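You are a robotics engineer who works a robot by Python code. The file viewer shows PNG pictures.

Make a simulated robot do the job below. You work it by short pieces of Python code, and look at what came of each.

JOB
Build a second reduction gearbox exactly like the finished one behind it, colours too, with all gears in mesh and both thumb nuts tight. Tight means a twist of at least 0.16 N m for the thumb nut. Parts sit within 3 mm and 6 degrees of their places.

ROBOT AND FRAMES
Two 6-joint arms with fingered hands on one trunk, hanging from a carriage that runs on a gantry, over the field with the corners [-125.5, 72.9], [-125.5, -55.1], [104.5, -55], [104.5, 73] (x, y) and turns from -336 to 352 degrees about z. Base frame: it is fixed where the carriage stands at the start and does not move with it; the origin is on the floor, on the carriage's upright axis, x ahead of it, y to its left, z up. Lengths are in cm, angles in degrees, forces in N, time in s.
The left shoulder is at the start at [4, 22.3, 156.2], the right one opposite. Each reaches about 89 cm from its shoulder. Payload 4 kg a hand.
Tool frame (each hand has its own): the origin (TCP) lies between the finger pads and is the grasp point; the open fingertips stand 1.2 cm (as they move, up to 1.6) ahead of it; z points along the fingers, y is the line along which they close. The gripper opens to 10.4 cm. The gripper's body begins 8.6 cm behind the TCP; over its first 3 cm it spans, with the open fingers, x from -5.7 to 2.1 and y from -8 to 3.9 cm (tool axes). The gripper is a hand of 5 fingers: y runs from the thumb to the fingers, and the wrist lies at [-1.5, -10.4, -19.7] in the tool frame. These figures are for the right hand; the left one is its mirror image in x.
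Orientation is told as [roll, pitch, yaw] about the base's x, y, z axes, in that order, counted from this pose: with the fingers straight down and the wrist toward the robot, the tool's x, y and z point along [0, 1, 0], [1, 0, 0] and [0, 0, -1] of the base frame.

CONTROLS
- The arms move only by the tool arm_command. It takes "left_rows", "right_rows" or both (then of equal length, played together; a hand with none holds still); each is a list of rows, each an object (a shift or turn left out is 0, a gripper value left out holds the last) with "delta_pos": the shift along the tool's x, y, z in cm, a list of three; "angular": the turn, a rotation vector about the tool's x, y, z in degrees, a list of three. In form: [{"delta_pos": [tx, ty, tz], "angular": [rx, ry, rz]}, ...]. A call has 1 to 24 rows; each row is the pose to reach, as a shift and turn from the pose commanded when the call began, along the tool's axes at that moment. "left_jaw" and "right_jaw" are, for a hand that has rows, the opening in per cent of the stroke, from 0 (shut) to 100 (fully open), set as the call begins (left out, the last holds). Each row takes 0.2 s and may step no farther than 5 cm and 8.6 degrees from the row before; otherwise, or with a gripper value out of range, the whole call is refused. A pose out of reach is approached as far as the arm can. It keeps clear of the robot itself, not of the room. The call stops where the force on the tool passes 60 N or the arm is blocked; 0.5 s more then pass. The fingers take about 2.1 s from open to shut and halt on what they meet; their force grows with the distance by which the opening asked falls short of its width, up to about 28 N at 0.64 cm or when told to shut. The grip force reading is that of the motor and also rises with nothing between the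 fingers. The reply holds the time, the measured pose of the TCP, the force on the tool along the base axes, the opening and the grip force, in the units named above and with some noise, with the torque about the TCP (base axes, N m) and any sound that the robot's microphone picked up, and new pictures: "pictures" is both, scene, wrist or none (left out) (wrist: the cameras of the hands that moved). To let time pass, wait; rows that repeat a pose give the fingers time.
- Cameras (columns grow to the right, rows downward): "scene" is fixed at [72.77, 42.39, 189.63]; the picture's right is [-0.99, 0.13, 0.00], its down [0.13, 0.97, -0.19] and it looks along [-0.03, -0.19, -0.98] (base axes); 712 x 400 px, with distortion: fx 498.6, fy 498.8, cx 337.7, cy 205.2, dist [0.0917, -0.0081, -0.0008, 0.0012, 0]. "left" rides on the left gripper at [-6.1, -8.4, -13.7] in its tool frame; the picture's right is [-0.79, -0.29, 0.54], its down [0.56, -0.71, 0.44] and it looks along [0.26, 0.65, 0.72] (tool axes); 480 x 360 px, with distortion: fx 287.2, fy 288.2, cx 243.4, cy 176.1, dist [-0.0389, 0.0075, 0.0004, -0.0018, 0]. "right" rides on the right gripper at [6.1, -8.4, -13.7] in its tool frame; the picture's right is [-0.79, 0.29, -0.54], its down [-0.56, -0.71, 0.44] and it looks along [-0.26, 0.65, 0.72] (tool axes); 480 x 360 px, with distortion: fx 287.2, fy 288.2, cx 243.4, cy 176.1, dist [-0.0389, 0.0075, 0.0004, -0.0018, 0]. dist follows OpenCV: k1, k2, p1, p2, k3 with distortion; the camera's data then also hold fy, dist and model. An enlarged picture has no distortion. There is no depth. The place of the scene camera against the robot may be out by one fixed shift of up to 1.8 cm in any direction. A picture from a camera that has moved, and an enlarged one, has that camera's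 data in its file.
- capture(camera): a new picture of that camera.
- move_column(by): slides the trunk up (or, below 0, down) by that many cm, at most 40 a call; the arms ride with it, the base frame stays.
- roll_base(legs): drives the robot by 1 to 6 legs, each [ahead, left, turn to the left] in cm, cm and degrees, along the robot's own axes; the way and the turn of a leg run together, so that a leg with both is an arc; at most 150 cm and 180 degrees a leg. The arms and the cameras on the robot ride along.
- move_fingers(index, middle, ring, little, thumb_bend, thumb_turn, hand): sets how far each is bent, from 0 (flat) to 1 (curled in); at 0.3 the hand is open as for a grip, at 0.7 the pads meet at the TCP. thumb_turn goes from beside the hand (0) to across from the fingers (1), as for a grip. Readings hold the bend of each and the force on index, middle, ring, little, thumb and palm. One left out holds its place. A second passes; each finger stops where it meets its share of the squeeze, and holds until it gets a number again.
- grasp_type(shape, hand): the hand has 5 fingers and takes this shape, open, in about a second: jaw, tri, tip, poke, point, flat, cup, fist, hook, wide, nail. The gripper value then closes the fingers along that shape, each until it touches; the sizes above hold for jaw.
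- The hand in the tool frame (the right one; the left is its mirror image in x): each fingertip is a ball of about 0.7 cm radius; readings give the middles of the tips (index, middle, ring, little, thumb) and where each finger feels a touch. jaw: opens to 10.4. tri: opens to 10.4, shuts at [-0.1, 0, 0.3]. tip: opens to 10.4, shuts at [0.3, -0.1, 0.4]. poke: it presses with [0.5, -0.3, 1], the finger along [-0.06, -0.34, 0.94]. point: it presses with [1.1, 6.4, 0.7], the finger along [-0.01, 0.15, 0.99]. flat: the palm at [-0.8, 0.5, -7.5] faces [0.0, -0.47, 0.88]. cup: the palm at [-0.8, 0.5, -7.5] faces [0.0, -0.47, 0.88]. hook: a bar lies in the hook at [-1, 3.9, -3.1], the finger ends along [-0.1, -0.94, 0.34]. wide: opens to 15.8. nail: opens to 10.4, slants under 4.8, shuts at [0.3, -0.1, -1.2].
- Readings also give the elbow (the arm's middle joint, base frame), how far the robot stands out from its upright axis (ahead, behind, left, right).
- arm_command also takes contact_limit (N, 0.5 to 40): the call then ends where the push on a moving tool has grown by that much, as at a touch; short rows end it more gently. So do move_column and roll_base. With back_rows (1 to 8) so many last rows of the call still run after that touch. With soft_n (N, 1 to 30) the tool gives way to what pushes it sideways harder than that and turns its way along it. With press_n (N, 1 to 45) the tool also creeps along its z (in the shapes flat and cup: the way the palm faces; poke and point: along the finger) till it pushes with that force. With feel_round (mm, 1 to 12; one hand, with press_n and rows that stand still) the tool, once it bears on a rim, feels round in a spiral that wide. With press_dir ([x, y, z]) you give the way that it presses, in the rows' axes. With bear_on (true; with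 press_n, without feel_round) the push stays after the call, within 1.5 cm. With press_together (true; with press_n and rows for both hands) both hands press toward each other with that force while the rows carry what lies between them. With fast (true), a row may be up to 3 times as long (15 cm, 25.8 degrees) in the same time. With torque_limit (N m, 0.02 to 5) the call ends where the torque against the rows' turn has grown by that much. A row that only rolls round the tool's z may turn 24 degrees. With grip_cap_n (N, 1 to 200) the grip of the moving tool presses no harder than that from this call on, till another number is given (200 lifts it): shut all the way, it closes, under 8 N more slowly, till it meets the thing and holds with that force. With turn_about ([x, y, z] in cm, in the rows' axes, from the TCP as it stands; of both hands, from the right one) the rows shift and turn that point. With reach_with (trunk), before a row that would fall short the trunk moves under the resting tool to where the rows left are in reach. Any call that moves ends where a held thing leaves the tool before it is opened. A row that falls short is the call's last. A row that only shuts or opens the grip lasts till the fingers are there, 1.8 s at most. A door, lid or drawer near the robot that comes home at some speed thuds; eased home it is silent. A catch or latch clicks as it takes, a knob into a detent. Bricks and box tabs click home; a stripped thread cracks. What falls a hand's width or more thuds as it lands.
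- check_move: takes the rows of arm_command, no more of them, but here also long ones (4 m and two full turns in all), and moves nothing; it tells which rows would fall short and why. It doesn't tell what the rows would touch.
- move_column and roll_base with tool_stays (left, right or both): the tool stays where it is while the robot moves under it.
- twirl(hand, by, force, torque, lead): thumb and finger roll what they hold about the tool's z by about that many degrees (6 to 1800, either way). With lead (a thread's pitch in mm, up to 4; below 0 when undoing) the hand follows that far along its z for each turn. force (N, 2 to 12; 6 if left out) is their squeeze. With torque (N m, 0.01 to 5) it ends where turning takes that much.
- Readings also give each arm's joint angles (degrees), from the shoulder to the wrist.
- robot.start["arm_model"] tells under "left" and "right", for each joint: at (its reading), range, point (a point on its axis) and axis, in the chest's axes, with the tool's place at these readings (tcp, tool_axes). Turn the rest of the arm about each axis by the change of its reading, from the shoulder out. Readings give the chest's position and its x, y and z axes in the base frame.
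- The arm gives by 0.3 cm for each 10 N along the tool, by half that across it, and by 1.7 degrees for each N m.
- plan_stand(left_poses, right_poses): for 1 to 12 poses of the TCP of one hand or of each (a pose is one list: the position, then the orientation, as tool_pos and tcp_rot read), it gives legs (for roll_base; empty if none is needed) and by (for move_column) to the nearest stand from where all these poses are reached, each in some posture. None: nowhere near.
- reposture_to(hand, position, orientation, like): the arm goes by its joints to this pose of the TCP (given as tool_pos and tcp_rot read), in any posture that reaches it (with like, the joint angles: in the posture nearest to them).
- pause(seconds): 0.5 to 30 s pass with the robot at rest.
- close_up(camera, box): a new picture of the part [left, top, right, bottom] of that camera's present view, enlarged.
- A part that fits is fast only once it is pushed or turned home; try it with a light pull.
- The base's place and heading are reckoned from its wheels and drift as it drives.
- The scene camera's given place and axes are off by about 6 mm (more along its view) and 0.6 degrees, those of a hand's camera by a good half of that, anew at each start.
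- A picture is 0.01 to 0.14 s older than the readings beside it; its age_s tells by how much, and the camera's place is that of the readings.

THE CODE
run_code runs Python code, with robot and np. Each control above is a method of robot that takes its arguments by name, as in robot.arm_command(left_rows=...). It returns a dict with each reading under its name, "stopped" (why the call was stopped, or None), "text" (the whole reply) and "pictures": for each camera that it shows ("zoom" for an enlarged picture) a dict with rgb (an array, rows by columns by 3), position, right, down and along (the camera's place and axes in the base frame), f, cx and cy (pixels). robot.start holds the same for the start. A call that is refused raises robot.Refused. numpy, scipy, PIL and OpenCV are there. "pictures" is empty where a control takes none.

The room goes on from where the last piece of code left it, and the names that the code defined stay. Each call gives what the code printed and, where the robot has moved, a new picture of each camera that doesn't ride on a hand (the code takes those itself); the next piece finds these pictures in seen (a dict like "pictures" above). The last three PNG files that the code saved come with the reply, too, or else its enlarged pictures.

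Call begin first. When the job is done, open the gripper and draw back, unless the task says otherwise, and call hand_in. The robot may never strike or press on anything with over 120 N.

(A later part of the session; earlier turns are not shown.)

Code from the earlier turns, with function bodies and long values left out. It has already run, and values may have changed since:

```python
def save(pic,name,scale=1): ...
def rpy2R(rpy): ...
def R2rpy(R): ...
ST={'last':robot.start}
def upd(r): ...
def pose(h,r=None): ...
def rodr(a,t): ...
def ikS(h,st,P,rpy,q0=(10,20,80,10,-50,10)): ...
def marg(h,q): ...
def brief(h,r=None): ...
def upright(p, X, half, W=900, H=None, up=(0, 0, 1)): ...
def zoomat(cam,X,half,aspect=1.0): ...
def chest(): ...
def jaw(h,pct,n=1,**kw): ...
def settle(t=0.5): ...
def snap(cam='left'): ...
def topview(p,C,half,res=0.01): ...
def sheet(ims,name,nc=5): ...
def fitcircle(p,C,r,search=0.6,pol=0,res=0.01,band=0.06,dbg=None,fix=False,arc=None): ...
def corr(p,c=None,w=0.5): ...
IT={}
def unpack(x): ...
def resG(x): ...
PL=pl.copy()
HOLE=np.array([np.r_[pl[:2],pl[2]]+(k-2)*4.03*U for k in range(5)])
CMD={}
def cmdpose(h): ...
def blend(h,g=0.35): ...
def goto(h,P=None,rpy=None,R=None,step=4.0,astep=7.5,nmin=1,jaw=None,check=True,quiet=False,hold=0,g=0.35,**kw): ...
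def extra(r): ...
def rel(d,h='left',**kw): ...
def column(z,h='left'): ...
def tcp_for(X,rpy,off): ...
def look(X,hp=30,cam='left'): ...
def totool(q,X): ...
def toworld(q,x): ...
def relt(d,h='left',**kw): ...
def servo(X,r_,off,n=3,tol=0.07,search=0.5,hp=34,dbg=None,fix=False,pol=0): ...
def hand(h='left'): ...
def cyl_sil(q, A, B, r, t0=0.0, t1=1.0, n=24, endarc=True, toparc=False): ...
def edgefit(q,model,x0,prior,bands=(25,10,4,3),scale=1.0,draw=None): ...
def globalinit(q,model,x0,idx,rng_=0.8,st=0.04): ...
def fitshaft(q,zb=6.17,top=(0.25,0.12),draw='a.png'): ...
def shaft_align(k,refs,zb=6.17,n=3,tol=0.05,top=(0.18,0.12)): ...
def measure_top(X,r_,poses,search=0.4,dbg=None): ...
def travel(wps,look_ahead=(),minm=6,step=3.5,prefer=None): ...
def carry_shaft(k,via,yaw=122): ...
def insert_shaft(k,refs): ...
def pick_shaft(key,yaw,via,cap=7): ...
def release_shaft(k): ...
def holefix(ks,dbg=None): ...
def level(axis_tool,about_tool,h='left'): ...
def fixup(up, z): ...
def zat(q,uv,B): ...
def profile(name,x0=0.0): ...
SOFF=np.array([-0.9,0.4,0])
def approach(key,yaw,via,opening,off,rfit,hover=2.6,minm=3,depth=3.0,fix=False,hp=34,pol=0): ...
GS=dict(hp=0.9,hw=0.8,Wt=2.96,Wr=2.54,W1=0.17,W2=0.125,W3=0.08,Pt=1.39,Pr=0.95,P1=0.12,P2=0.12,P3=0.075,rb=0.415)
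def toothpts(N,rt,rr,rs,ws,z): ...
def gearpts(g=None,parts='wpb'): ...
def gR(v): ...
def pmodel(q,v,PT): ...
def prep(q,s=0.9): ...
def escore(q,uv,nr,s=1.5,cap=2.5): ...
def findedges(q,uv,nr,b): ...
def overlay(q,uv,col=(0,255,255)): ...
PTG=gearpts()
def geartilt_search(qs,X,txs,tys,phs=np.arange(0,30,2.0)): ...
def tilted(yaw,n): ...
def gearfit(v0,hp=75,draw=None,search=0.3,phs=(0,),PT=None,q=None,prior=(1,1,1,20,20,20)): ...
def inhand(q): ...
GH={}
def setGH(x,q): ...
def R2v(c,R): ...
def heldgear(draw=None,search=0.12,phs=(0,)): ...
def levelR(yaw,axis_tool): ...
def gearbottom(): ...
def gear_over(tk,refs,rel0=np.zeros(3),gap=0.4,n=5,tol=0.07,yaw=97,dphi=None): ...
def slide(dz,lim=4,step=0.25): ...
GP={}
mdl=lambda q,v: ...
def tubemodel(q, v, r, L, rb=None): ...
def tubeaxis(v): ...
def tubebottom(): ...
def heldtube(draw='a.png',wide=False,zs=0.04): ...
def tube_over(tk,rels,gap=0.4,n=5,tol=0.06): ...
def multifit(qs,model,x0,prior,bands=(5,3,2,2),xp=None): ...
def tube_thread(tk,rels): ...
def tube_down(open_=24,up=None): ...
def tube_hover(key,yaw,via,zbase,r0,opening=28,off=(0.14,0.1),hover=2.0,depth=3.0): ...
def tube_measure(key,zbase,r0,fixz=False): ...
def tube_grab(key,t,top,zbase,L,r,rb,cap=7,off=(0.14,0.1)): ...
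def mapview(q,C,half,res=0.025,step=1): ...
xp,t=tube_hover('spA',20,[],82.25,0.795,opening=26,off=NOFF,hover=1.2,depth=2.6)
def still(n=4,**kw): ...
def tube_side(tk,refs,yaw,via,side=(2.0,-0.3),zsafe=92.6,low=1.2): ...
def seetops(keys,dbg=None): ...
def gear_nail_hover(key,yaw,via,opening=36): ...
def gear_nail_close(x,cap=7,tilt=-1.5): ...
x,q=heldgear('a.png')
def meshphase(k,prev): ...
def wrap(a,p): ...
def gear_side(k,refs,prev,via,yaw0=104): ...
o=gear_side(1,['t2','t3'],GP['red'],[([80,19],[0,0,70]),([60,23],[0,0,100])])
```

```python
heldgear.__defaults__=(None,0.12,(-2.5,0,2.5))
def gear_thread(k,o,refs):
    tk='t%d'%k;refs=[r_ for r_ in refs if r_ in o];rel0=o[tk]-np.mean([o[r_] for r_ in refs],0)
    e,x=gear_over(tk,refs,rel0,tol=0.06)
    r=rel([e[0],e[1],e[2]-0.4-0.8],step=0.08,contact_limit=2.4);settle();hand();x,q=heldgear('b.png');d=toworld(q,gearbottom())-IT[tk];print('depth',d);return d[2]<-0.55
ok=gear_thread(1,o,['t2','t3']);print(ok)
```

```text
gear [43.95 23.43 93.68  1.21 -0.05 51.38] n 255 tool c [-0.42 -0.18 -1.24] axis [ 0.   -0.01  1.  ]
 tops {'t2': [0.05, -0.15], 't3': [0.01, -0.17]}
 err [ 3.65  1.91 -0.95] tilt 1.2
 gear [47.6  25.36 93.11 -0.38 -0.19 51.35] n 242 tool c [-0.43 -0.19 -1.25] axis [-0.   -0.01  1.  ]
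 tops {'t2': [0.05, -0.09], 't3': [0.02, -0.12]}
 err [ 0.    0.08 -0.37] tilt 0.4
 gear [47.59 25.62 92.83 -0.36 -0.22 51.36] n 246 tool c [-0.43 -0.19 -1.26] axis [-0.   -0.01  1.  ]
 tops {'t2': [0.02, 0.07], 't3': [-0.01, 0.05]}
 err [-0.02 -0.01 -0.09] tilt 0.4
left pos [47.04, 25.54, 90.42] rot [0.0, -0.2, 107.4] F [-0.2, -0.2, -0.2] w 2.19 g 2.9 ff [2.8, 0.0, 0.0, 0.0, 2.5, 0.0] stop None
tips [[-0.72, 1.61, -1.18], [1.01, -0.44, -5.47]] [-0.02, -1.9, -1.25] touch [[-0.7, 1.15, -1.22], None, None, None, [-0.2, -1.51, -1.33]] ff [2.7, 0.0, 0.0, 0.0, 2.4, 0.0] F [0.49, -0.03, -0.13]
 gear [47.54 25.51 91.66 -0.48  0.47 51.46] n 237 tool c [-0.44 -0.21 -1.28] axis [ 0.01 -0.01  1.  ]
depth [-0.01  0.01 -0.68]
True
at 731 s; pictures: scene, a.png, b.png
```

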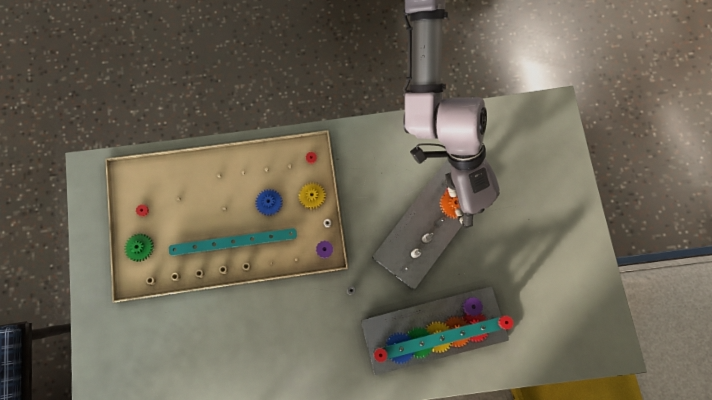

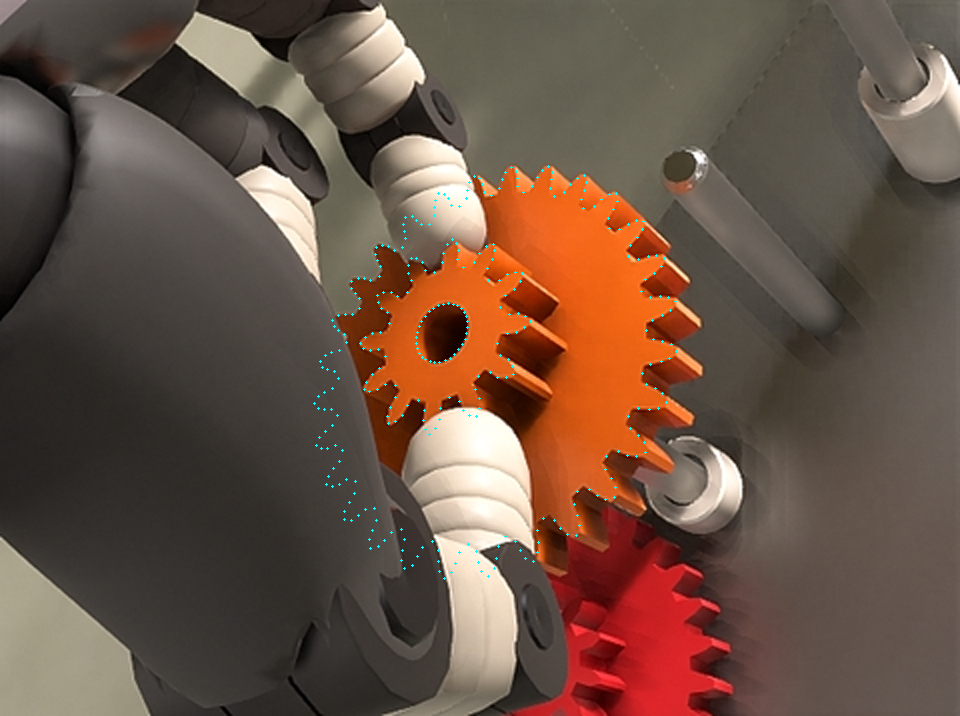

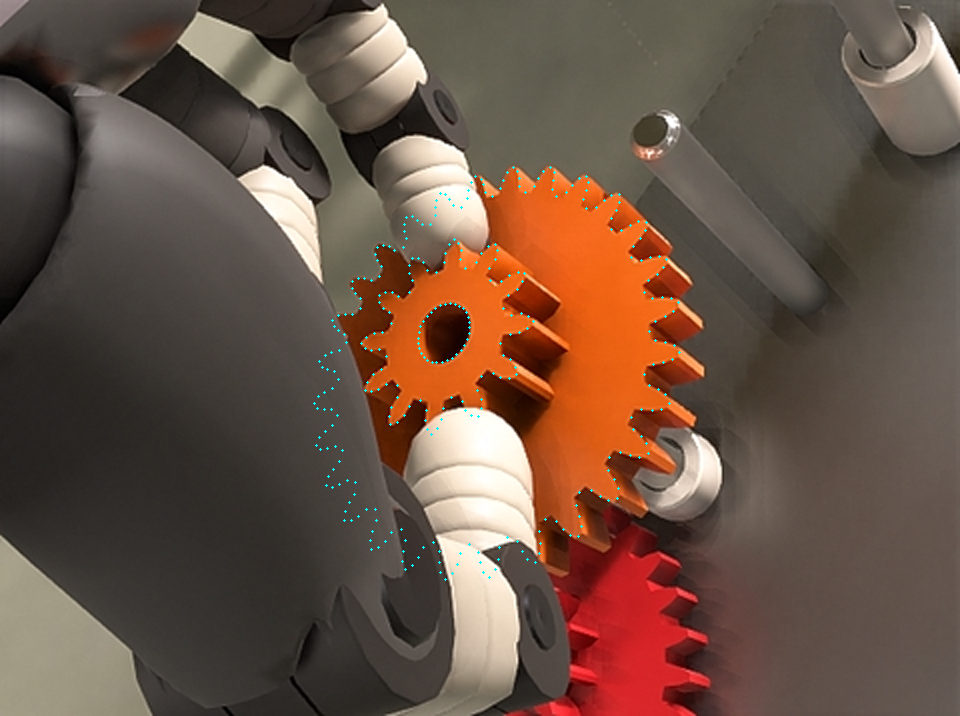

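```python
def gear_slide(zb,c0):
    for i in range(8):
        x,q=heldgear();b=toworld(q,gearbottom())[2];d=b-zb
        if d<0.12: break
        lat=q['Rt']@np.r_[(GH['c']-c0)[:2],0]
        r=rel([lat[0],lat[1],-min(d,1.5)],step=0.15,contact_limit=3,quiet=True);settle()
        if r['stopped']:
            hand()
            if np.linalg.norm(ST['last']['left_mean force'])>1.2: print('contact');return False
    return True
def gear_phase(k,prev,tol=0.5):
    for i in range(4):
        settle();x,q=heldgear('a.png');d=wrap(meshphase(k,prev)-x[5],360/28);print(' phase err %.2f'%d,'bottom %.2f'%toworld(q,gearbottom())[2])
        if abs(d)<tol or i==3: break
        pc,Rc=cmdpose('left');Rn=rodr((0,0,1),np.radians(d))@Rc
        goto('left',pc+Rc@GH['c']-Rn@GH['c'],R=Rn,astep=1.5,g=0,quiet=True,check=False)
    return d
c0=GH['c'].copy();ok=gear_slide(86.15,c0);hand();d=gear_phase(1,GP['red'])
```

```text
gear [47.54 25.52 91.65 -0.48  0.43 51.46] n 242 tool c [-0.44 -0.2  -1.27] axis [ 0.01 -0.01  1.  ]
 gear [47.69 25.54 89.99 -2.76  0.81 52.08] n 228 tool c [-0.46 -0.16 -1.23] axis [ 0.03 -0.05  1.  ]
 gear [47.64 25.54 88.54 -1.31  0.15 52.27] n 228 tool c [-0.47 -0.19 -1.29] axis [ 0.01 -0.02  1.  ]
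 gear [47.66 25.58 87.99 -1.23  0.18 52.26] n 224 tool c [-0.45 -0.17 -1.25] axis [ 0.01 -0.02  1.  ]
tips [[-0.71, 1.64, -1.21], [1.01, -0.44, -5.47]] [-0.03, -2.03, -1.26] touch [[-0.8, 1.21, -1.03], None, None, None, [-0.2, -1.47, -1.31]] ff [3.5, 0.0, 0.0, 0.0, 3.3, 0.0] F [-0.12, 0.08, -0.15]
 gear [47.67 25.57 87.99 -1.29  0.31 52.29] n 224 tool c [-0.46 -0.18 -1.27] axis [ 0.01 -0.02  1.  ]
 phase err 0.14 bottom 86.21
at 739 s; pictures: scene, a.png
```

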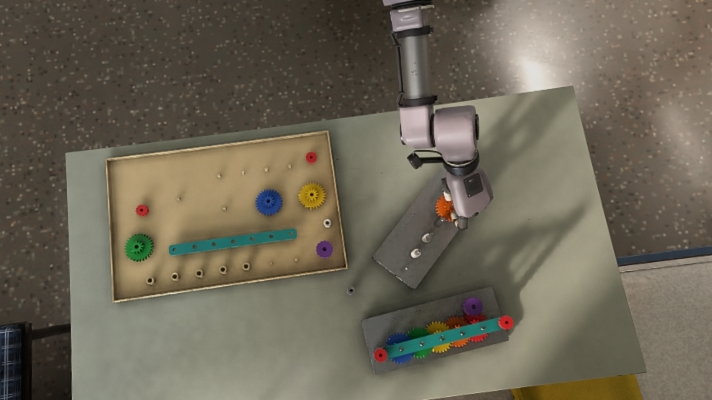

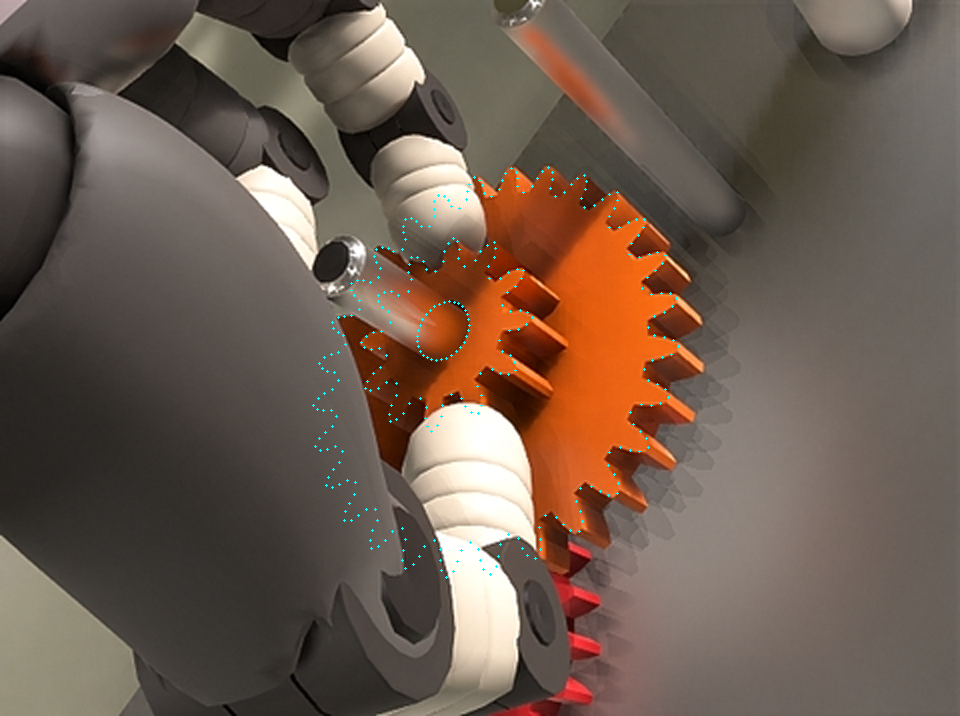

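```python
def gear_seat(k):
    zt=84.03+0.9*k;x,q=heldgear();b=toworld(q,gearbottom())[2]
    r=rel([0,0,-(b-zt+0.25)],step=0.08,contact_limit=2.8);settle();hand();x,q=heldgear('a.png');b=toworld(q,gearbottom())[2];print('above seat',round(b-zt,2));return b-zt,x
d,x=gear_seat(1)
```

```text
gear [47.67 25.57 87.98 -1.25  0.14 52.31] n 222 tool c [-0.45 -0.18 -1.25] axis [ 0.01 -0.02  1.  ]
left pos [47.28, 25.6, 85.14] rot [-0.1, -0.3, 107.4] F [-0.8, -0.4, 0.4] w 2.24 g 3.4 ff [3.2, 0.0, 0.0, 0.0, 4.0, 0.0] stop None
tips [[-0.71, 1.64, -1.21], [1.01, -0.44, -5.47]] [-0.03, -2.03, -1.26] touch [[-0.69, 1.19, -1.19], None, None, None, [-0.2, -1.51, -1.3]] ff [3.3, 0.0, 0.0, 0.0, 4.0, 0.1] F [-1.03, -0.67, 0.13]
 gear [47.77 25.62 86.47 -1.11  2.49 52.37] n 205 tool c [-0.44 -0.2  -1.31] axis [ 0.05 -0.01  1.  ]
above seat -0.24
at 743 s; pictures: scene, a.png
```

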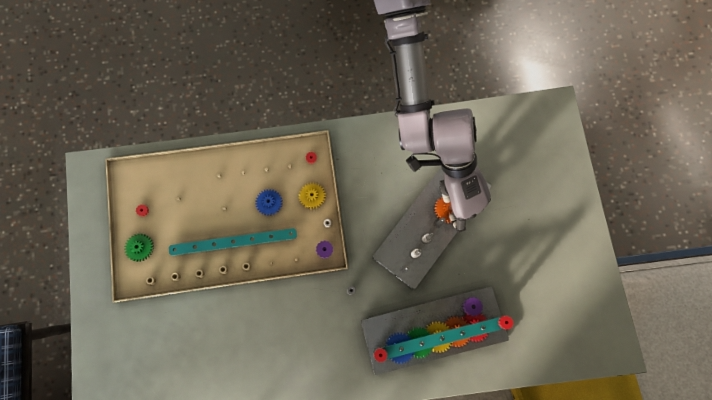

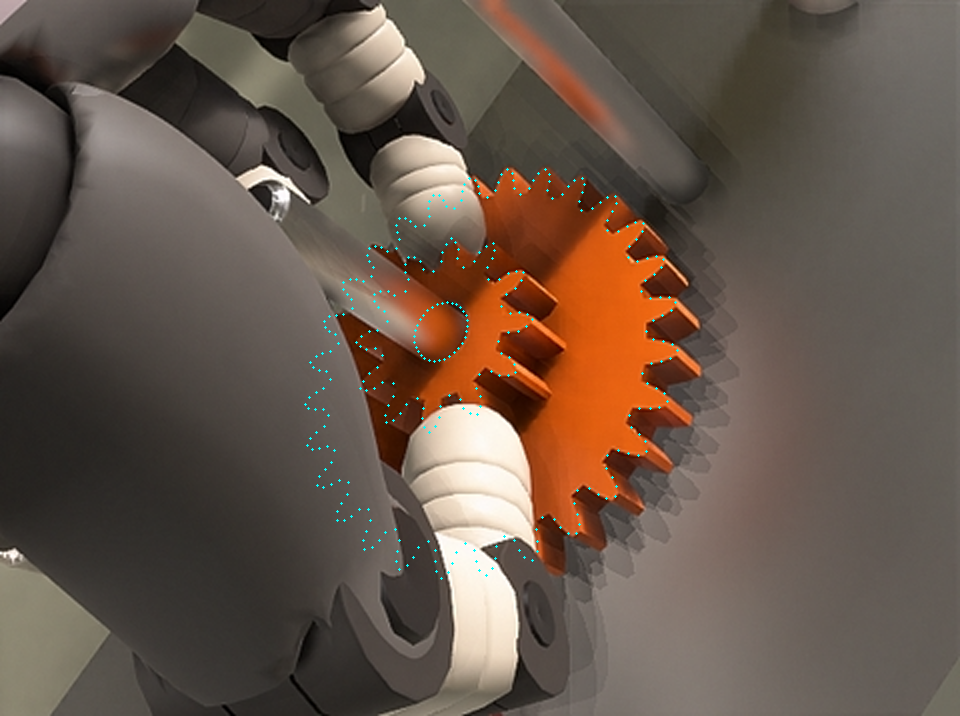

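```python
def gear_release(name,k,x,open_=31):
    r=jaw('left',open_);extra(r);settle();hand();r=rel([0,0,93.8-pose('left')[0][2]],step=0.5,contact_limit=4)
    if r['stopped']: hand();raise RuntimeError('caught')
    goto('left',np.r_[HOLE[k][:2]+[-1.2,-4.5],94.5],[0,0,112],quiet=True);settle()
    x,n,q=gearfit(np.r_[HOLE[k]+[0,0,0.9*k+1.65],0,0,x[5]],hp=70,draw='a.png',phs=np.arange(-6,7,2));GP[name]=x;save(q,'b.png',2);return x
x=gear_release('orange',1,x)
```

```text
tips [[-0.8, 2.22, -1.15], [0.93, -0.38, -5.33]] [-0.01, -2.5, -1.29] touch None ff [0.3, 0.0, 0.0, 0.0, 0.0, 0.0] F [0.63, 0.08, 0.46]
left pos [47.0, 25.57, 94.03] rot [0.0, -0.2, 107.4] F [0.0, -1.2, 0.3] w 3.26 g 0.1 ff [0.0, 0.0, 0.0, 0.1, 0.0, 0.0] stop None
 gear [47.63 25.57 86.46  0.01  0.29 54.32] n 321 tool c [-2.86  3.74  7.84] axis [0.01 0.   1.  ]
at 751 s; pictures: scene, a.png, b.png
```

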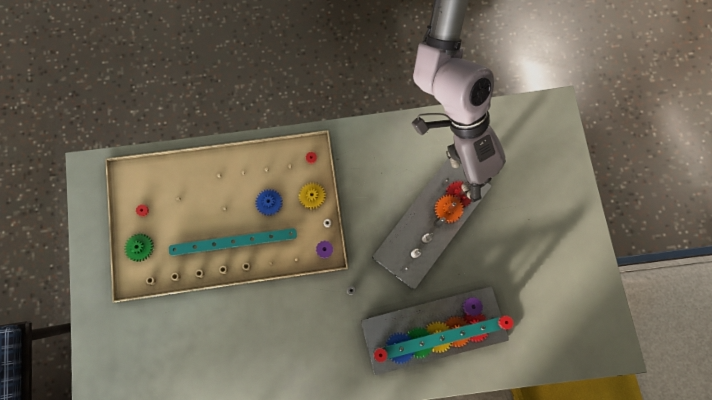

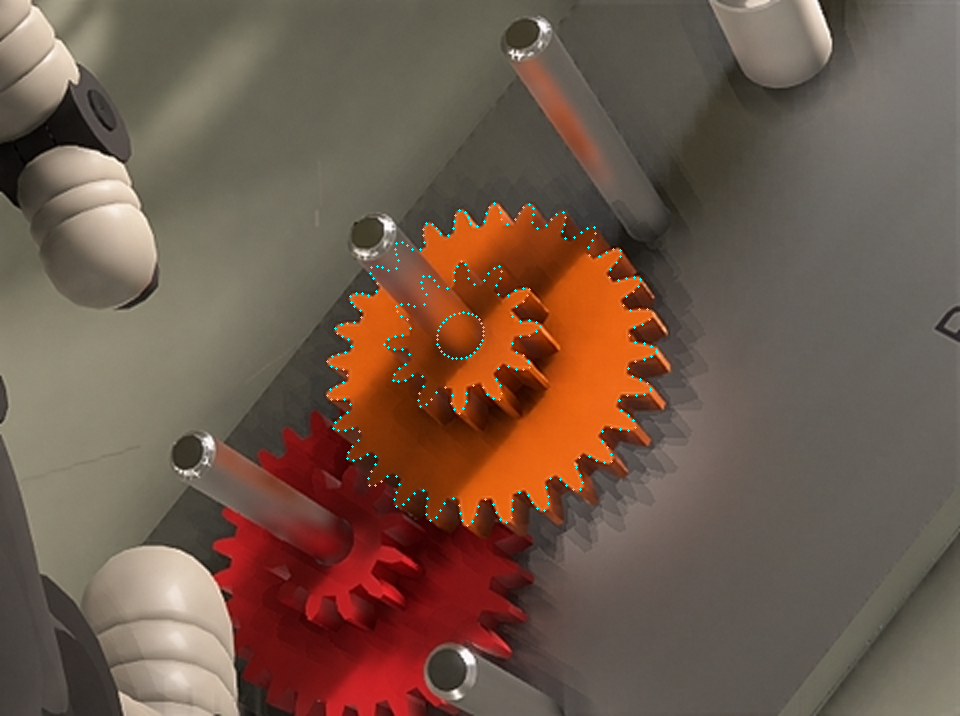

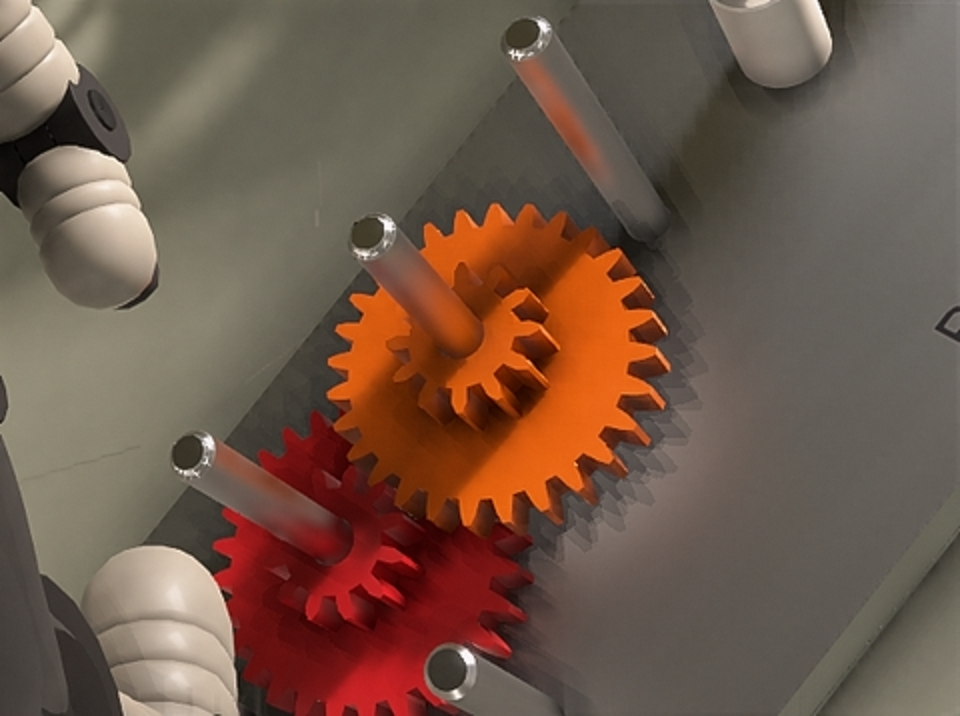

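```python
for yaw in (35,45,55,65):
    o=[]
    for z in (140,144,148,152,156,160):
        st=chest()[:3]+(z,);q1,e1=ikS('left',st,[47.45,19.8,88],[0,0,90])
        for y_ in np.linspace(90,yaw,6): q1,e1=ikS('left',st,[47.45,19.8,88],[0,0,y_],q1)
        q2,e2=ikS('left',st,[47.45,19.8,96],[0,0,yaw],q1)
        o.append((round(min(marg('left',q1),marg('left',q2))),q1.round(0).astype(int).tolist()) if max(e1,e2)<0.1 else None)
    print(yaw,o)
travel([([60,24,96],[0,0,105]),([72,29,93],[0,0,100])]);settle()
qa=look(IT['purple']-[0,0,2],55);goto('left',[70,22,91],[0,-15,85],quiet=True);settle();qb=look(IT['purple']-[0,0,2],50)
sheet([topview(qa,IT['purple'],3,0.01),upright(qb,IT['purple']-[0,0,2.2],3.6,600)['rgb'],topview(qb,IT['purple']-[0,0,3.55],3,0.01)],'a.png',3)
```

```text
35 [(10, [-11, 64, 54, 116, -57, -87]), (23, [3, 56, 38, 106, -63, -94]), None, None, None, None]
45 [None, (24, [-8, 59, 50, 112, -51, -82]), (6, [14, 51, 21, 102, -59, -98]), None, None, None]
55 [None, (11, [-17, 61, 59, 113, -39, -68]), (29, [-4, 53, 44, 108, -45, -78]), None, None, None]
65 [None, None, (20, [-12, 54, 55, 104, -33, -60]), (15, [5, 48, 30, 105, -41, -80]), None, None]
left pos [72.15, 29.03, 93.09] rot [-0.2, 0.3, 99.9] F [0.7, -0.5, 0.1] w 3.26 g 0.0 ff [0.1, 0.1, 0.0, 0.0, 0.0, 0.0] stop None
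at 756 s; pictures: scene, a.png
```

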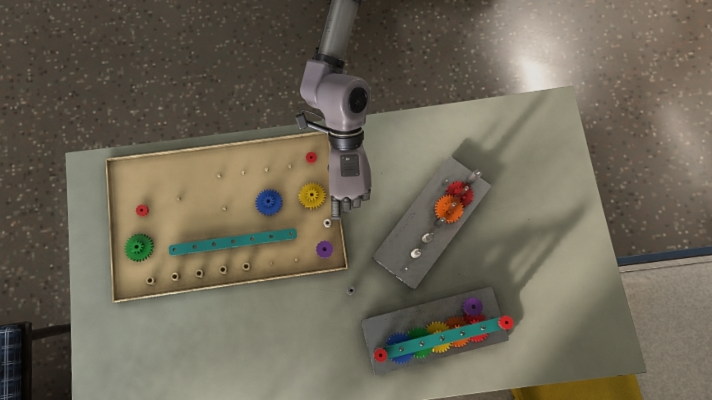

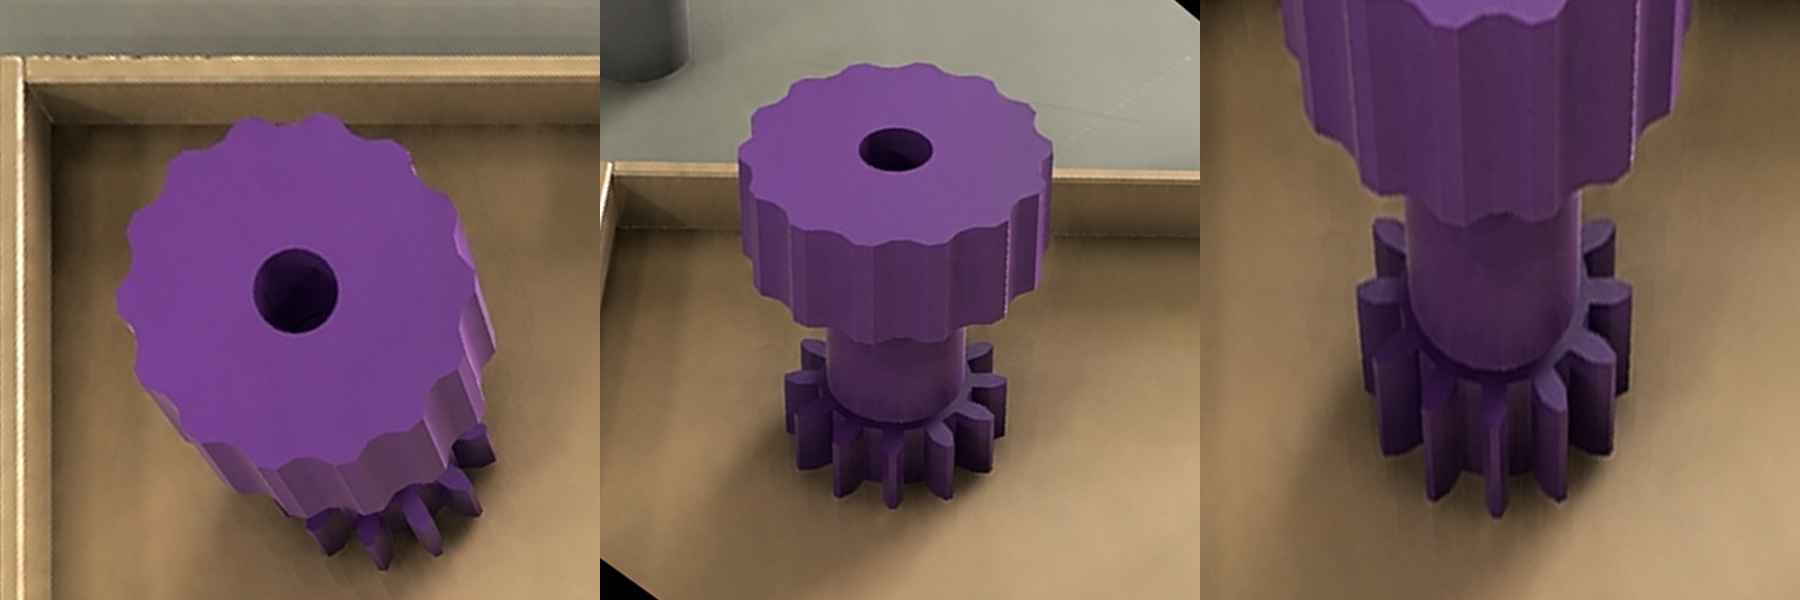

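```python
def lobed(N,R0,a1,a2,z,m=6):
    th=np.arange(N*m)*2*np.pi/(N*m);r=R0+a1*np.cos(N*th)+a2*np.cos(2*N*th);dr=-a1*N*np.sin(N*th)-2*N*a2*np.sin(2*N*th)
    return np.c_[r*np.cos(th),r*np.sin(th),np.full(len(th),z)],np.c_[dr*np.cos(th)-r*np.sin(th),dr*np.sin(th)+r*np.cos(th),0*th]
def circ(r,z,n=24):
    a=np.arange(n)*2*np.pi/n;return np.c_[r*np.cos(a),r*np.sin(a),np.full(n,z)],np.c_[-np.sin(a),np.cos(a),0*a]
PS=dict(R0=1.74,a1=0.055,a2=0.005,dk=1.5,dp=3.6)
def nearside(PT,q,v,lim=0.1):
    R=gR(v);w=R.T@(q['position']-v[:3]);w=w[:2]/np.linalg.norm(w[:2]);r=np.linalg.norm(PT[0][:,:2],axis=1);m=(PT[0][:,:2]@w)/r>lim;return m
def purplepts(s,q,v):
    A=lobed(14,s['R0'],s['a1'],s['a2'],0);B=circ(0.415,0);C=lobed(14,s['R0'],s['a1'],s['a2'],-s['dk']);D=toothpts(12,GS['Pt'],GS['Pr'],[1.05,1.19,1.31],[GS['P1'],GS['P2'],GS['P3']],-s['dp'])
    mc=nearside(C,q,v,0.2);md=nearside(D,q,v,0.0)
    return np.vstack([A[0],B[0],C[0][mc],D[0][md]]),np.vstack([A[1],B[1],C[1][mc],D[1][md]])
pk=list(PS);ims=[]
for q in (qb,qa):
    W,rr,inl=fitcircle(q,IT['purple'],0.415);v0=np.r_[W,0,0,0]
    dk,dp=max(((a,b) for a in np.arange(1.1,1.9,0.04) for b in np.arange(3.3,3.8,0.04)),key=lambda ab:escore(q,*pmodel(q,v0,purplepts({**PS,'dk':ab[0],'dp':ab[1]},q,v0)))) if q is qb else (PS['dk'],PS['dp'])
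    mdl=lambda q,v:pmodel(q,v,purplepts(dict(zip(pk,v[6:])),q,v0))
    x,n=multifit([q],mdl,np.r_[v0,PS['R0'],PS['a1'],PS['a2'],dk,dp],[1,1,0.002,0.002,0.002,10]+[0.3]*5);print(x[:6],x[6:].round(3).tolist(),n)
    if q is qb: PS.update(dict(zip(pk,x[6:])))
    ims.append(overlay(q,mdl(q,x)[0]))
sheet(ims,'a.png',2)
```

```text
[74.87 30.64 86.66  0.    0.    1.8 ] [1.731, 0.061, 0.0, 1.392, 3.508] 162
[74.88 30.69 86.66  0.    0.    3.11] [1.737, 0.067, -0.002, 1.418, 3.361] 154
at 756 s; pictures: a.png
```

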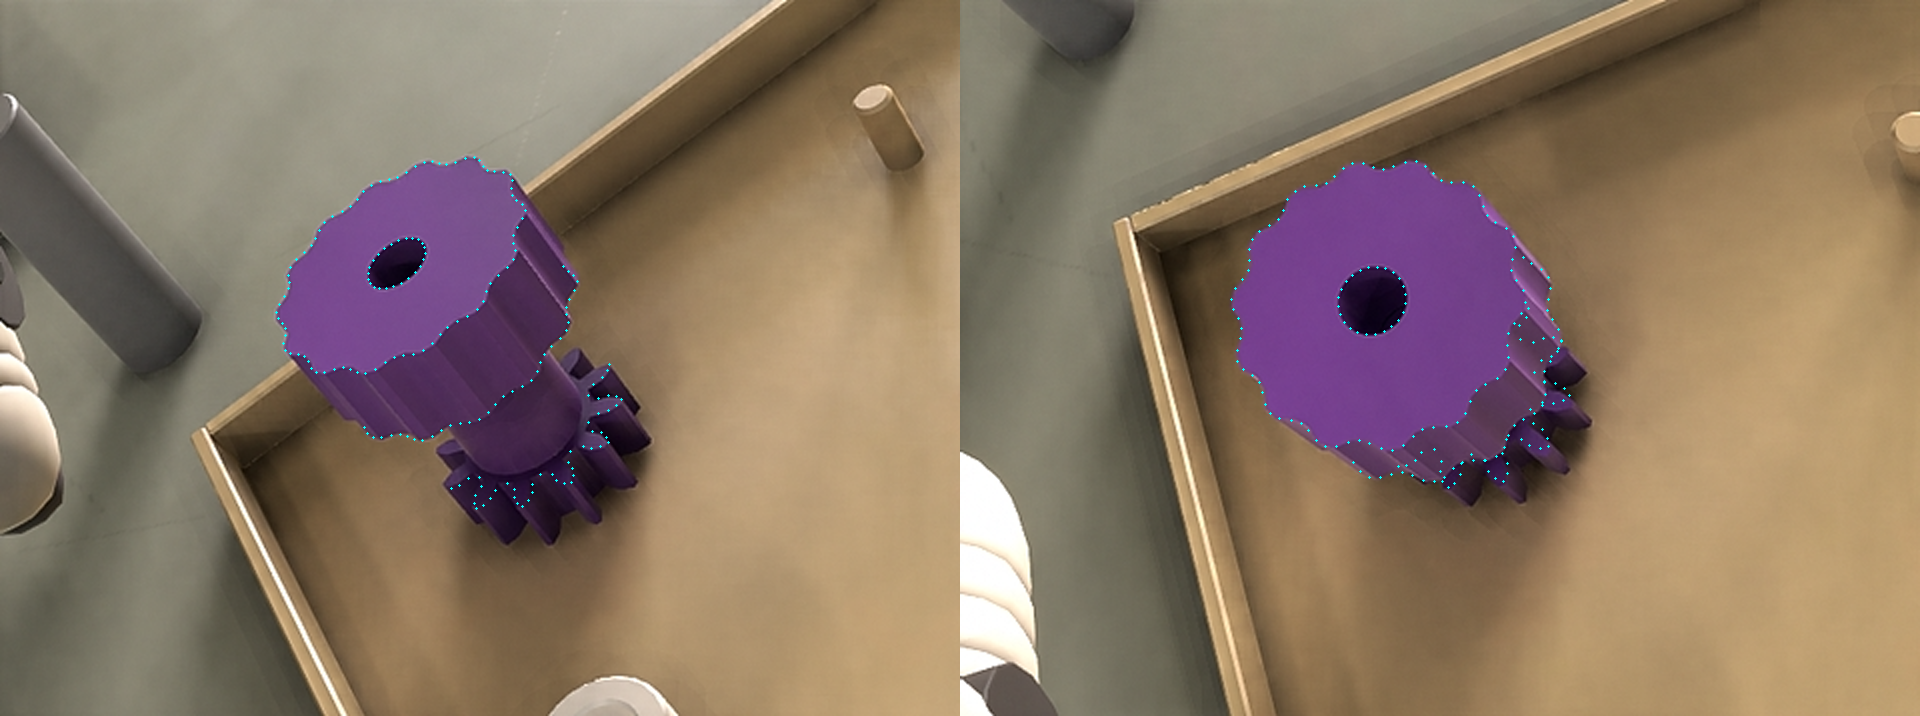

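```python
def purplepts(s,q,v):
    Rk=rodr((0,0,1),np.radians(s['ko']))
    A=[a@Rk.T for a in lobed(14,s['R0'],s['a1'],0,0)];B=circ(0.415,0);C=[a@Rk.T for a in lobed(14,s['R0'],s['a1'],0,-s['dk'])]
    D=toothpts(12,GS['Pt'],GS['Pr'],[1.05,1.19,1.31],[GS['P1'],GS['P2'],GS['P3']],-s['dp']);E=toothpts(12,GS['Pt'],GS['Pr'],[1.05,1.19,1.31],[GS['P1'],GS['P2'],GS['P3']],-s['db'])
    mc=nearside(C,q,v,0.2);md=nearside(D,q,v,0.0);me=nearside(E,q,v,0.2)&(np.linalg.norm(E[0][:,:2],axis=1)>1.15)
    return np.vstack([A[0],B[0],C[0][mc],D[0][md],E[0][me]]),np.vstack([A[1],B[1],C[1][mc],D[1][md],E[1][me]])
PS=dict(R0=1.735,a1=0.065,dk=1.4,dp=3.5,db=4.35,ko=3.2);pk=list(PS);ims=[]
for q in (qb,qa):
    W,rr,inl=fitcircle(q,IT['purple'],0.415);v0=np.r_[W,0,0,0]
    mdl=lambda q,v:pmodel(q,v,purplepts(dict(zip(pk,v[6:])),q,v0))
    x,n=multifit([q],mdl,np.r_[v0,list(PS.values())],[1,1,0.002,0.002,0.002,10]+[0.3]*5+[3]);print(x[:6],x[6:].round(3).tolist(),n)
    if q is qb: PS.update(dict(zip(pk,x[6:])))
    ims.append(overlay(q,mdl(q,x)[0]))
sheet(ims,'b.png',2)
def purplefit(v0,draw=None,search=0.12,phs=(0,)):
    q=look(v0[:3]-gR(v0)[:,2]*2.0,60);return gearfit(v0,draw=draw,search=search,phs=phs,PT=purplepts(PS,q,v0),q=q)
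rel([0,0,3],quiet=True);upd(robot.grasp_type(shape='tri',hand='left'))
W,t=approach('purple',90,[],46,[0.14,0.0],0.415,hover=2.4,depth=2.8)
relt([0,0,t[2]+0.35],step=0.6,contact_limit=3);settle()
x,n,q=purplefit(np.r_[IT['purple'],0,0,0],'a.png',0.3);t=totool(q,x[:3])
```

```text
[74.88 30.64 86.66  0.    0.    0.  ] [1.732, 0.064, 1.392, 3.497, 4.382, 3.109] 206
Traceback (most recent call last):
  File "code102", line 12, in <module>
    x,n=multifit([q],mdl,np.r_[v0,list(PS.values())],[1,1,0.002,0.002,0.002,10]+[0.3]*5+[3]);print(x[:6],x[6:].round(3).tolist(),n)
        ~~~~~~~~^^^^^^^^^^^^^^^^^^^^^^^^^^^^^^^^^^^^^^^^^^^^^^^^^^^^^^^^^^^^^^^^^^^^^^^^^^^^
  File "code77", line 11, in multifit
    s=least_squares(f,x[free],loss='cauchy',f_scale=max(0.5,b/4),max_nfev=20);x=full(s.x)
  File "code77", line 10, in f
    v=full(y);return np.concatenate([((model(q,v)[0]-E)*nr).sum(1)[ok] for q,(E,ok,nr) in zip(qs,D)]+[((v-xp)/pr)[free]])
                                       ~~~~~~~~~~~~~^~
ValueError: operands could not be broadcast together with shapes (217,2) (218,2)
at 756 s; pictures: none, as the robot has not moved
```

```python
def purplefit(v0,draw=None,search=0.12,phs=(0,)):
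    q=look(v0[:3]-gR(v0)[:,2]*2.0,60);return gearfit(v0,draw=draw,search=search,phs=phs,PT=purplepts(PS,q,v0),q=q)
rel([0,0,3],quiet=True);upd(robot.grasp_type(shape='tri',hand='left'))
W,t=approach('purple',90,[],46,[0.14,0.0],0.415,hover=2.4,depth=2.8)
relt([0,0,t[2]+0.35],step=0.6,contact_limit=3);settle()
for i in range(2):
    x,n,q=purplefit(np.r_[IT['purple'],0,0,0],'a.png',0.3);t=totool(q,x[:3]);e=t-[0.14,0,-0.35]
    if np.linalg.norm(e)<0.16: break
    relt(e,quiet=True);settle()
```

```text
left pos [75.47, 30.55, 89.08] rot [0.0, 0.0, 89.8] F [0.1, -0.4, 0.1] w 4.82 g 0.0 ff [0.1, 0.0, 0.0, 0.0, 0.1, 0.1] stop None
 servo [74.99 30.66 86.66] r 0.42 0.92 tool [ 0.45 -0.03  2.41]
 servo [74.92 30.64 86.66] r 0.42 0.92 tool [-0.05 -0.05  2.4 ]
 servo [74.9  30.66 86.66] r 0.42 0.91 tool [ 0.11 -0.01  2.42]
left pos [74.89, 30.66, 86.18] rot [0.0, 0.1, 89.8] F [-0.3, -0.2, -0.1] w 4.82 g 0.0 ff [0.0, 0.0, 0.0, 0.0, 0.1, 0.1] stop None
 gear [74.93 30.68 86.63 -0.03  0.06 -0.22] n 188 tool c [-0.04 -0.   -0.44] axis [ 0. -0.  1.]
 gear [74.96 30.71 86.55 -0.05  0.09 -0.05] n 185 tool c [ 0.17  0.11 -0.32] axis [ 0. -0.  1.]
at 767 s; pictures: scene, c.png, a.png
```

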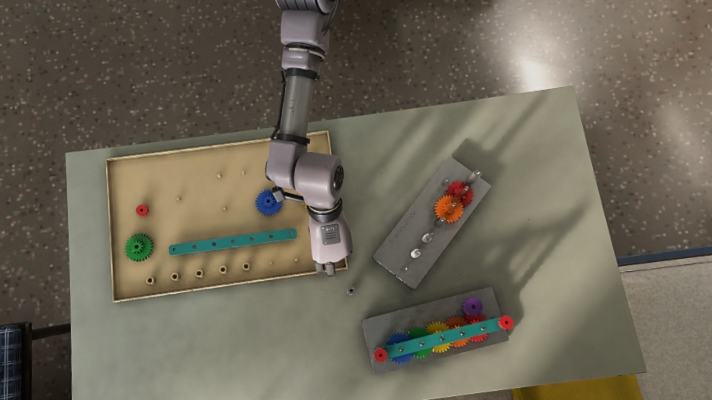

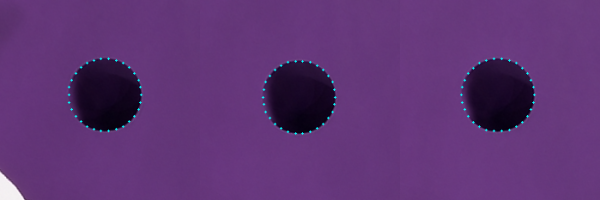

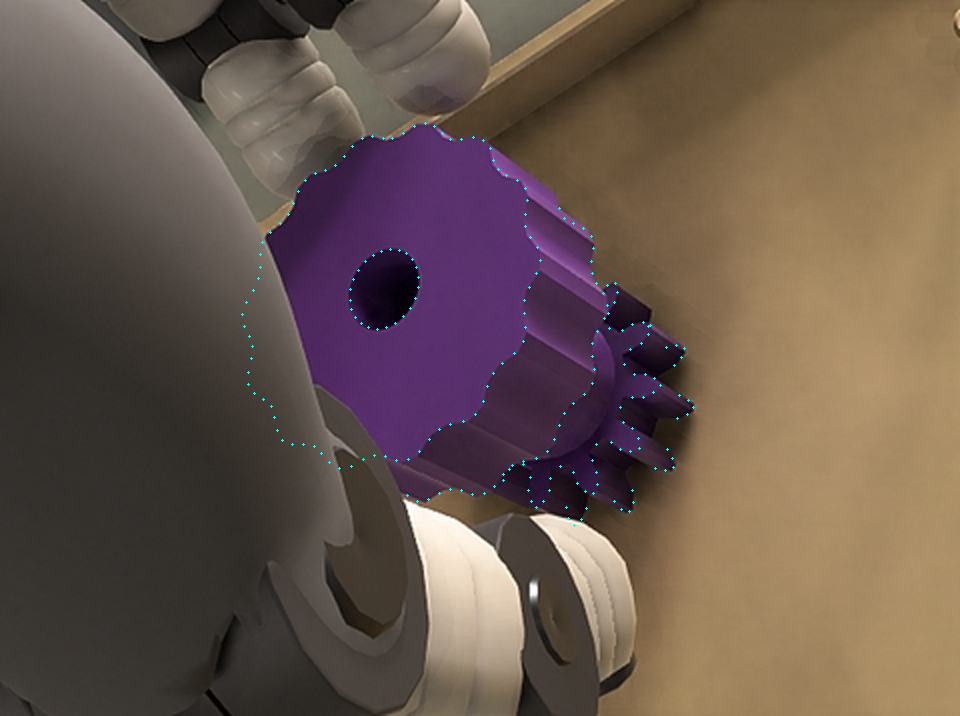

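```python
def scenegear(k,ph0,phs=np.arange(-6,7,2),draw=None,PT=None):
    X=HOLE[k]+[0,0,1.65+0.9*k];z=zoomat('scene',X+SOFF,3.6)
    PT=PT or PTG;z['tcp']=np.zeros(3);z['Rt']=np.eye(3)
    x,n,q=gearfit(np.r_[X+[-0.9,0.2,0],0,0,ph0],draw=draw,phs=phs,q=z,PT=PT,prior=(1,1,0.002,0.002,0.002,20));x[5]-=0.4;return x
xr_=scenegear(0,GP['red'][5],draw='b.png');xo_=scenegear(1,GP['orange'][5])
thp=np.degrees(np.arctan2(IT['pin'][1]-HOLE[0][1],IT['pin'][0]-HOLE[0][0]))
def purplephase(phr): return (thp+180-wrap(phr-thp,360/28)*28/12+15)%30
print(thp,xr_[5],xo_[5],purplephase(xr_[5]),'yaw for pick at 90:',50+wrap(purplephase(xr_[5])+90-50,30))
```

```text
gear [ 43.74  22.85  85.68   0.     0.   130.29] n 281 tool c [43.74 22.85 85.68] axis [ 0.  0. -1.]
 gear [46.7  25.75 86.58  0.    0.   54.35] n 309 tool c [46.7  25.75 86.58] axis [ 0.  0. -1.]
-45.86813342428825 129.89135556059117 53.945379716762375 9.026392277659795 yaw for pick at 90: 39.026392277659795
at 767 s; pictures: b.png
```

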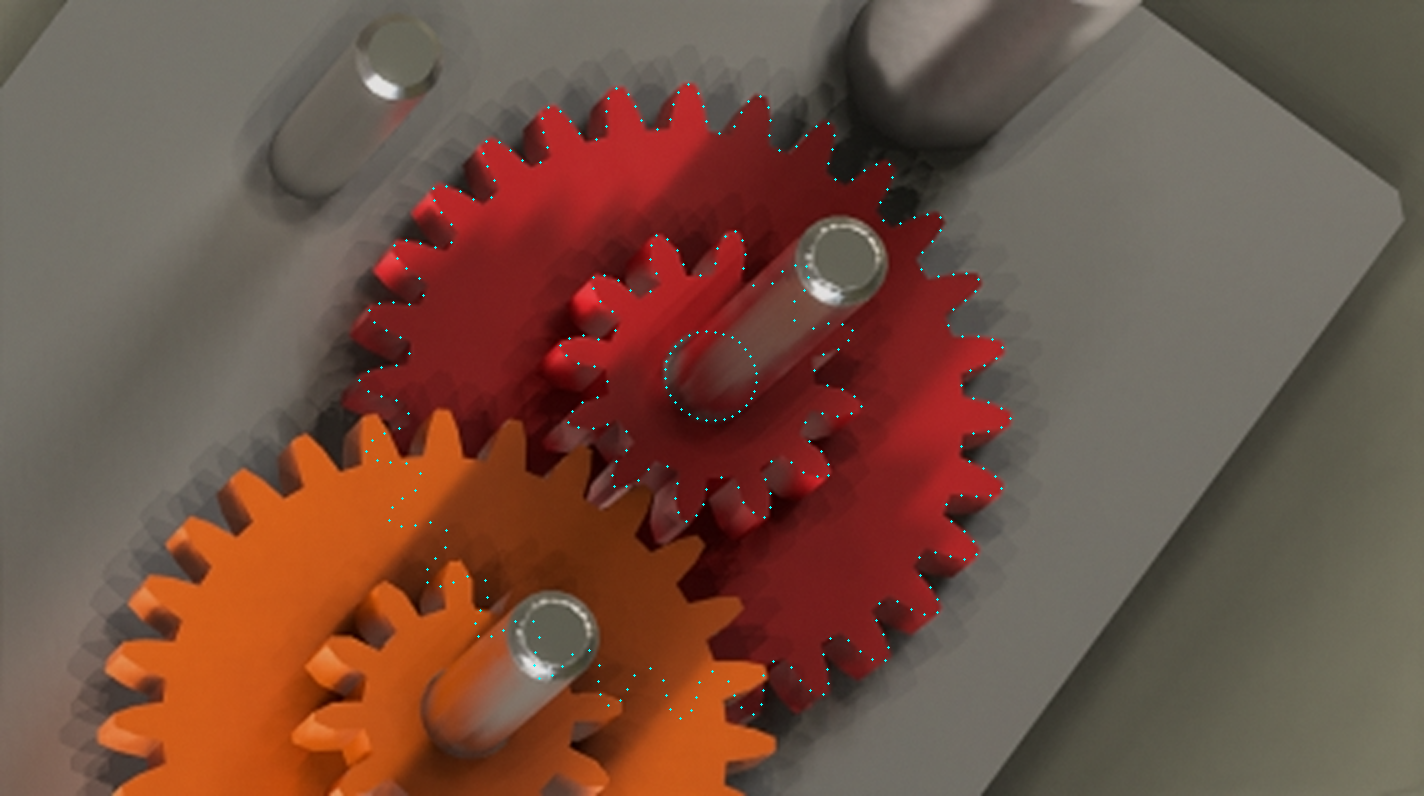

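```python
pc,Rc=cmdpose('left');Rn=rpy2R([0,0,100]);goto('left',pc+Rc@t-Rn@np.array([0.14,0.0,-0.35]),R=Rn,astep=3,g=0,quiet=True);settle()
for i in range(2):
    x,n,q=purplefit(np.r_[IT['purple'],0,0,0],'a.png',0.3);t=totool(q,x[:3]);e=t-[0.14,0,-0.35]
    if np.linalg.norm(e)<0.16: break
    relt(e,quiet=True);settle()
jaw('left',0,grip_cap_n=8);settle(1);hand()
x,n,q=purplefit(x,phs=(-4,-2,0,2,4));setGH(x,q);GH['h']=4.39;GH['kind']='purple'
def gearbottom(): return GH['c']-GH['R'][:,2]*GH.get('h',1.79)
def heldgear(draw=None,search=0.12,phs=(-2.5,0,2.5)):
    q0=corr(snap());v=R2v(toworld(q0,GH['c']),q0['Rt']@GH['R'])
    if GH.get('kind')=='purple': x,n,q=purplefit(v,draw,search,phs);lim=90
    else: x,n,q=gearfit(v,hp=85,draw=draw,search=search,phs=phs);lim=120
    if n>lim: setGH(x,q)
    else: raise RuntimeError('poor gear fit')
    return x,q
rel([0,0,1.5],step=0.3,quiet=True);settle();hand();heldgear()
rel([0,0,2],step=0.5,quiet=True);settle();hand();x,q=heldgear('a.png')
```

```text
gear [74.92 30.71 86.62  0.    0.18  0.12] n 180 tool c [ 0.12 -0.01 -0.34] axis [-0. -0.  1.]
tips [[-0.73, 2.02, 0.43], [1.02, 2.09, 0.4]] [-0.02, -2.27, 0.34] touch [[-0.55, 1.61, 0.38], [0.79, 1.71, 0.4], None, None, [0.07, -1.86, 0.31]] ff [2.9, 4.0, 0.0, 0.1, 6.5, 0.0] F [-0.13, 0.29, -0.14]
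 gear [74.91 30.64 86.6  -0.02 -0.03  0.62] n 160 tool c [ 0.12 -0.08 -0.34] axis [-0.   -0.01  1.  ]
tips [[-0.73, 2.02, 0.43], [1.02, 2.09, 0.4]] [-0.02, -2.27, 0.34] touch [[-0.5, 1.59, 0.37], [0.78, 1.71, 0.43], None, None, [-0.04, -1.78, 0.37]] ff [2.9, 3.9, 0.1, 0.0, 6.6, 0.2] F [-0.36, 0.31, -0.21]
 gear [74.93 30.63 88.04 -0.17 -0.35  0.83] n 166 tool c [ 0.12 -0.09 -0.34] axis [-0.01 -0.01  1.  ]
tips [[-0.73, 2.02, 0.43], [1.02, 2.09, 0.4]] [-0.02, -2.27, 0.34] touch [[-0.52, 1.61, 0.42], [0.84, 1.72, 0.4], None, None, [0.06, -1.8, 0.23]] ff [2.9, 3.9, 0.0, 0.1, 6.6, 0.0] F [-0.18, 0.23, -0.19]
 gear [74.98 30.64 89.94 -0.15 -0.4   0.76] n 169 tool c [ 0.13 -0.08 -0.33] axis [-0.01 -0.01  1.  ]
at 775 s; pictures: scene, a.png
```

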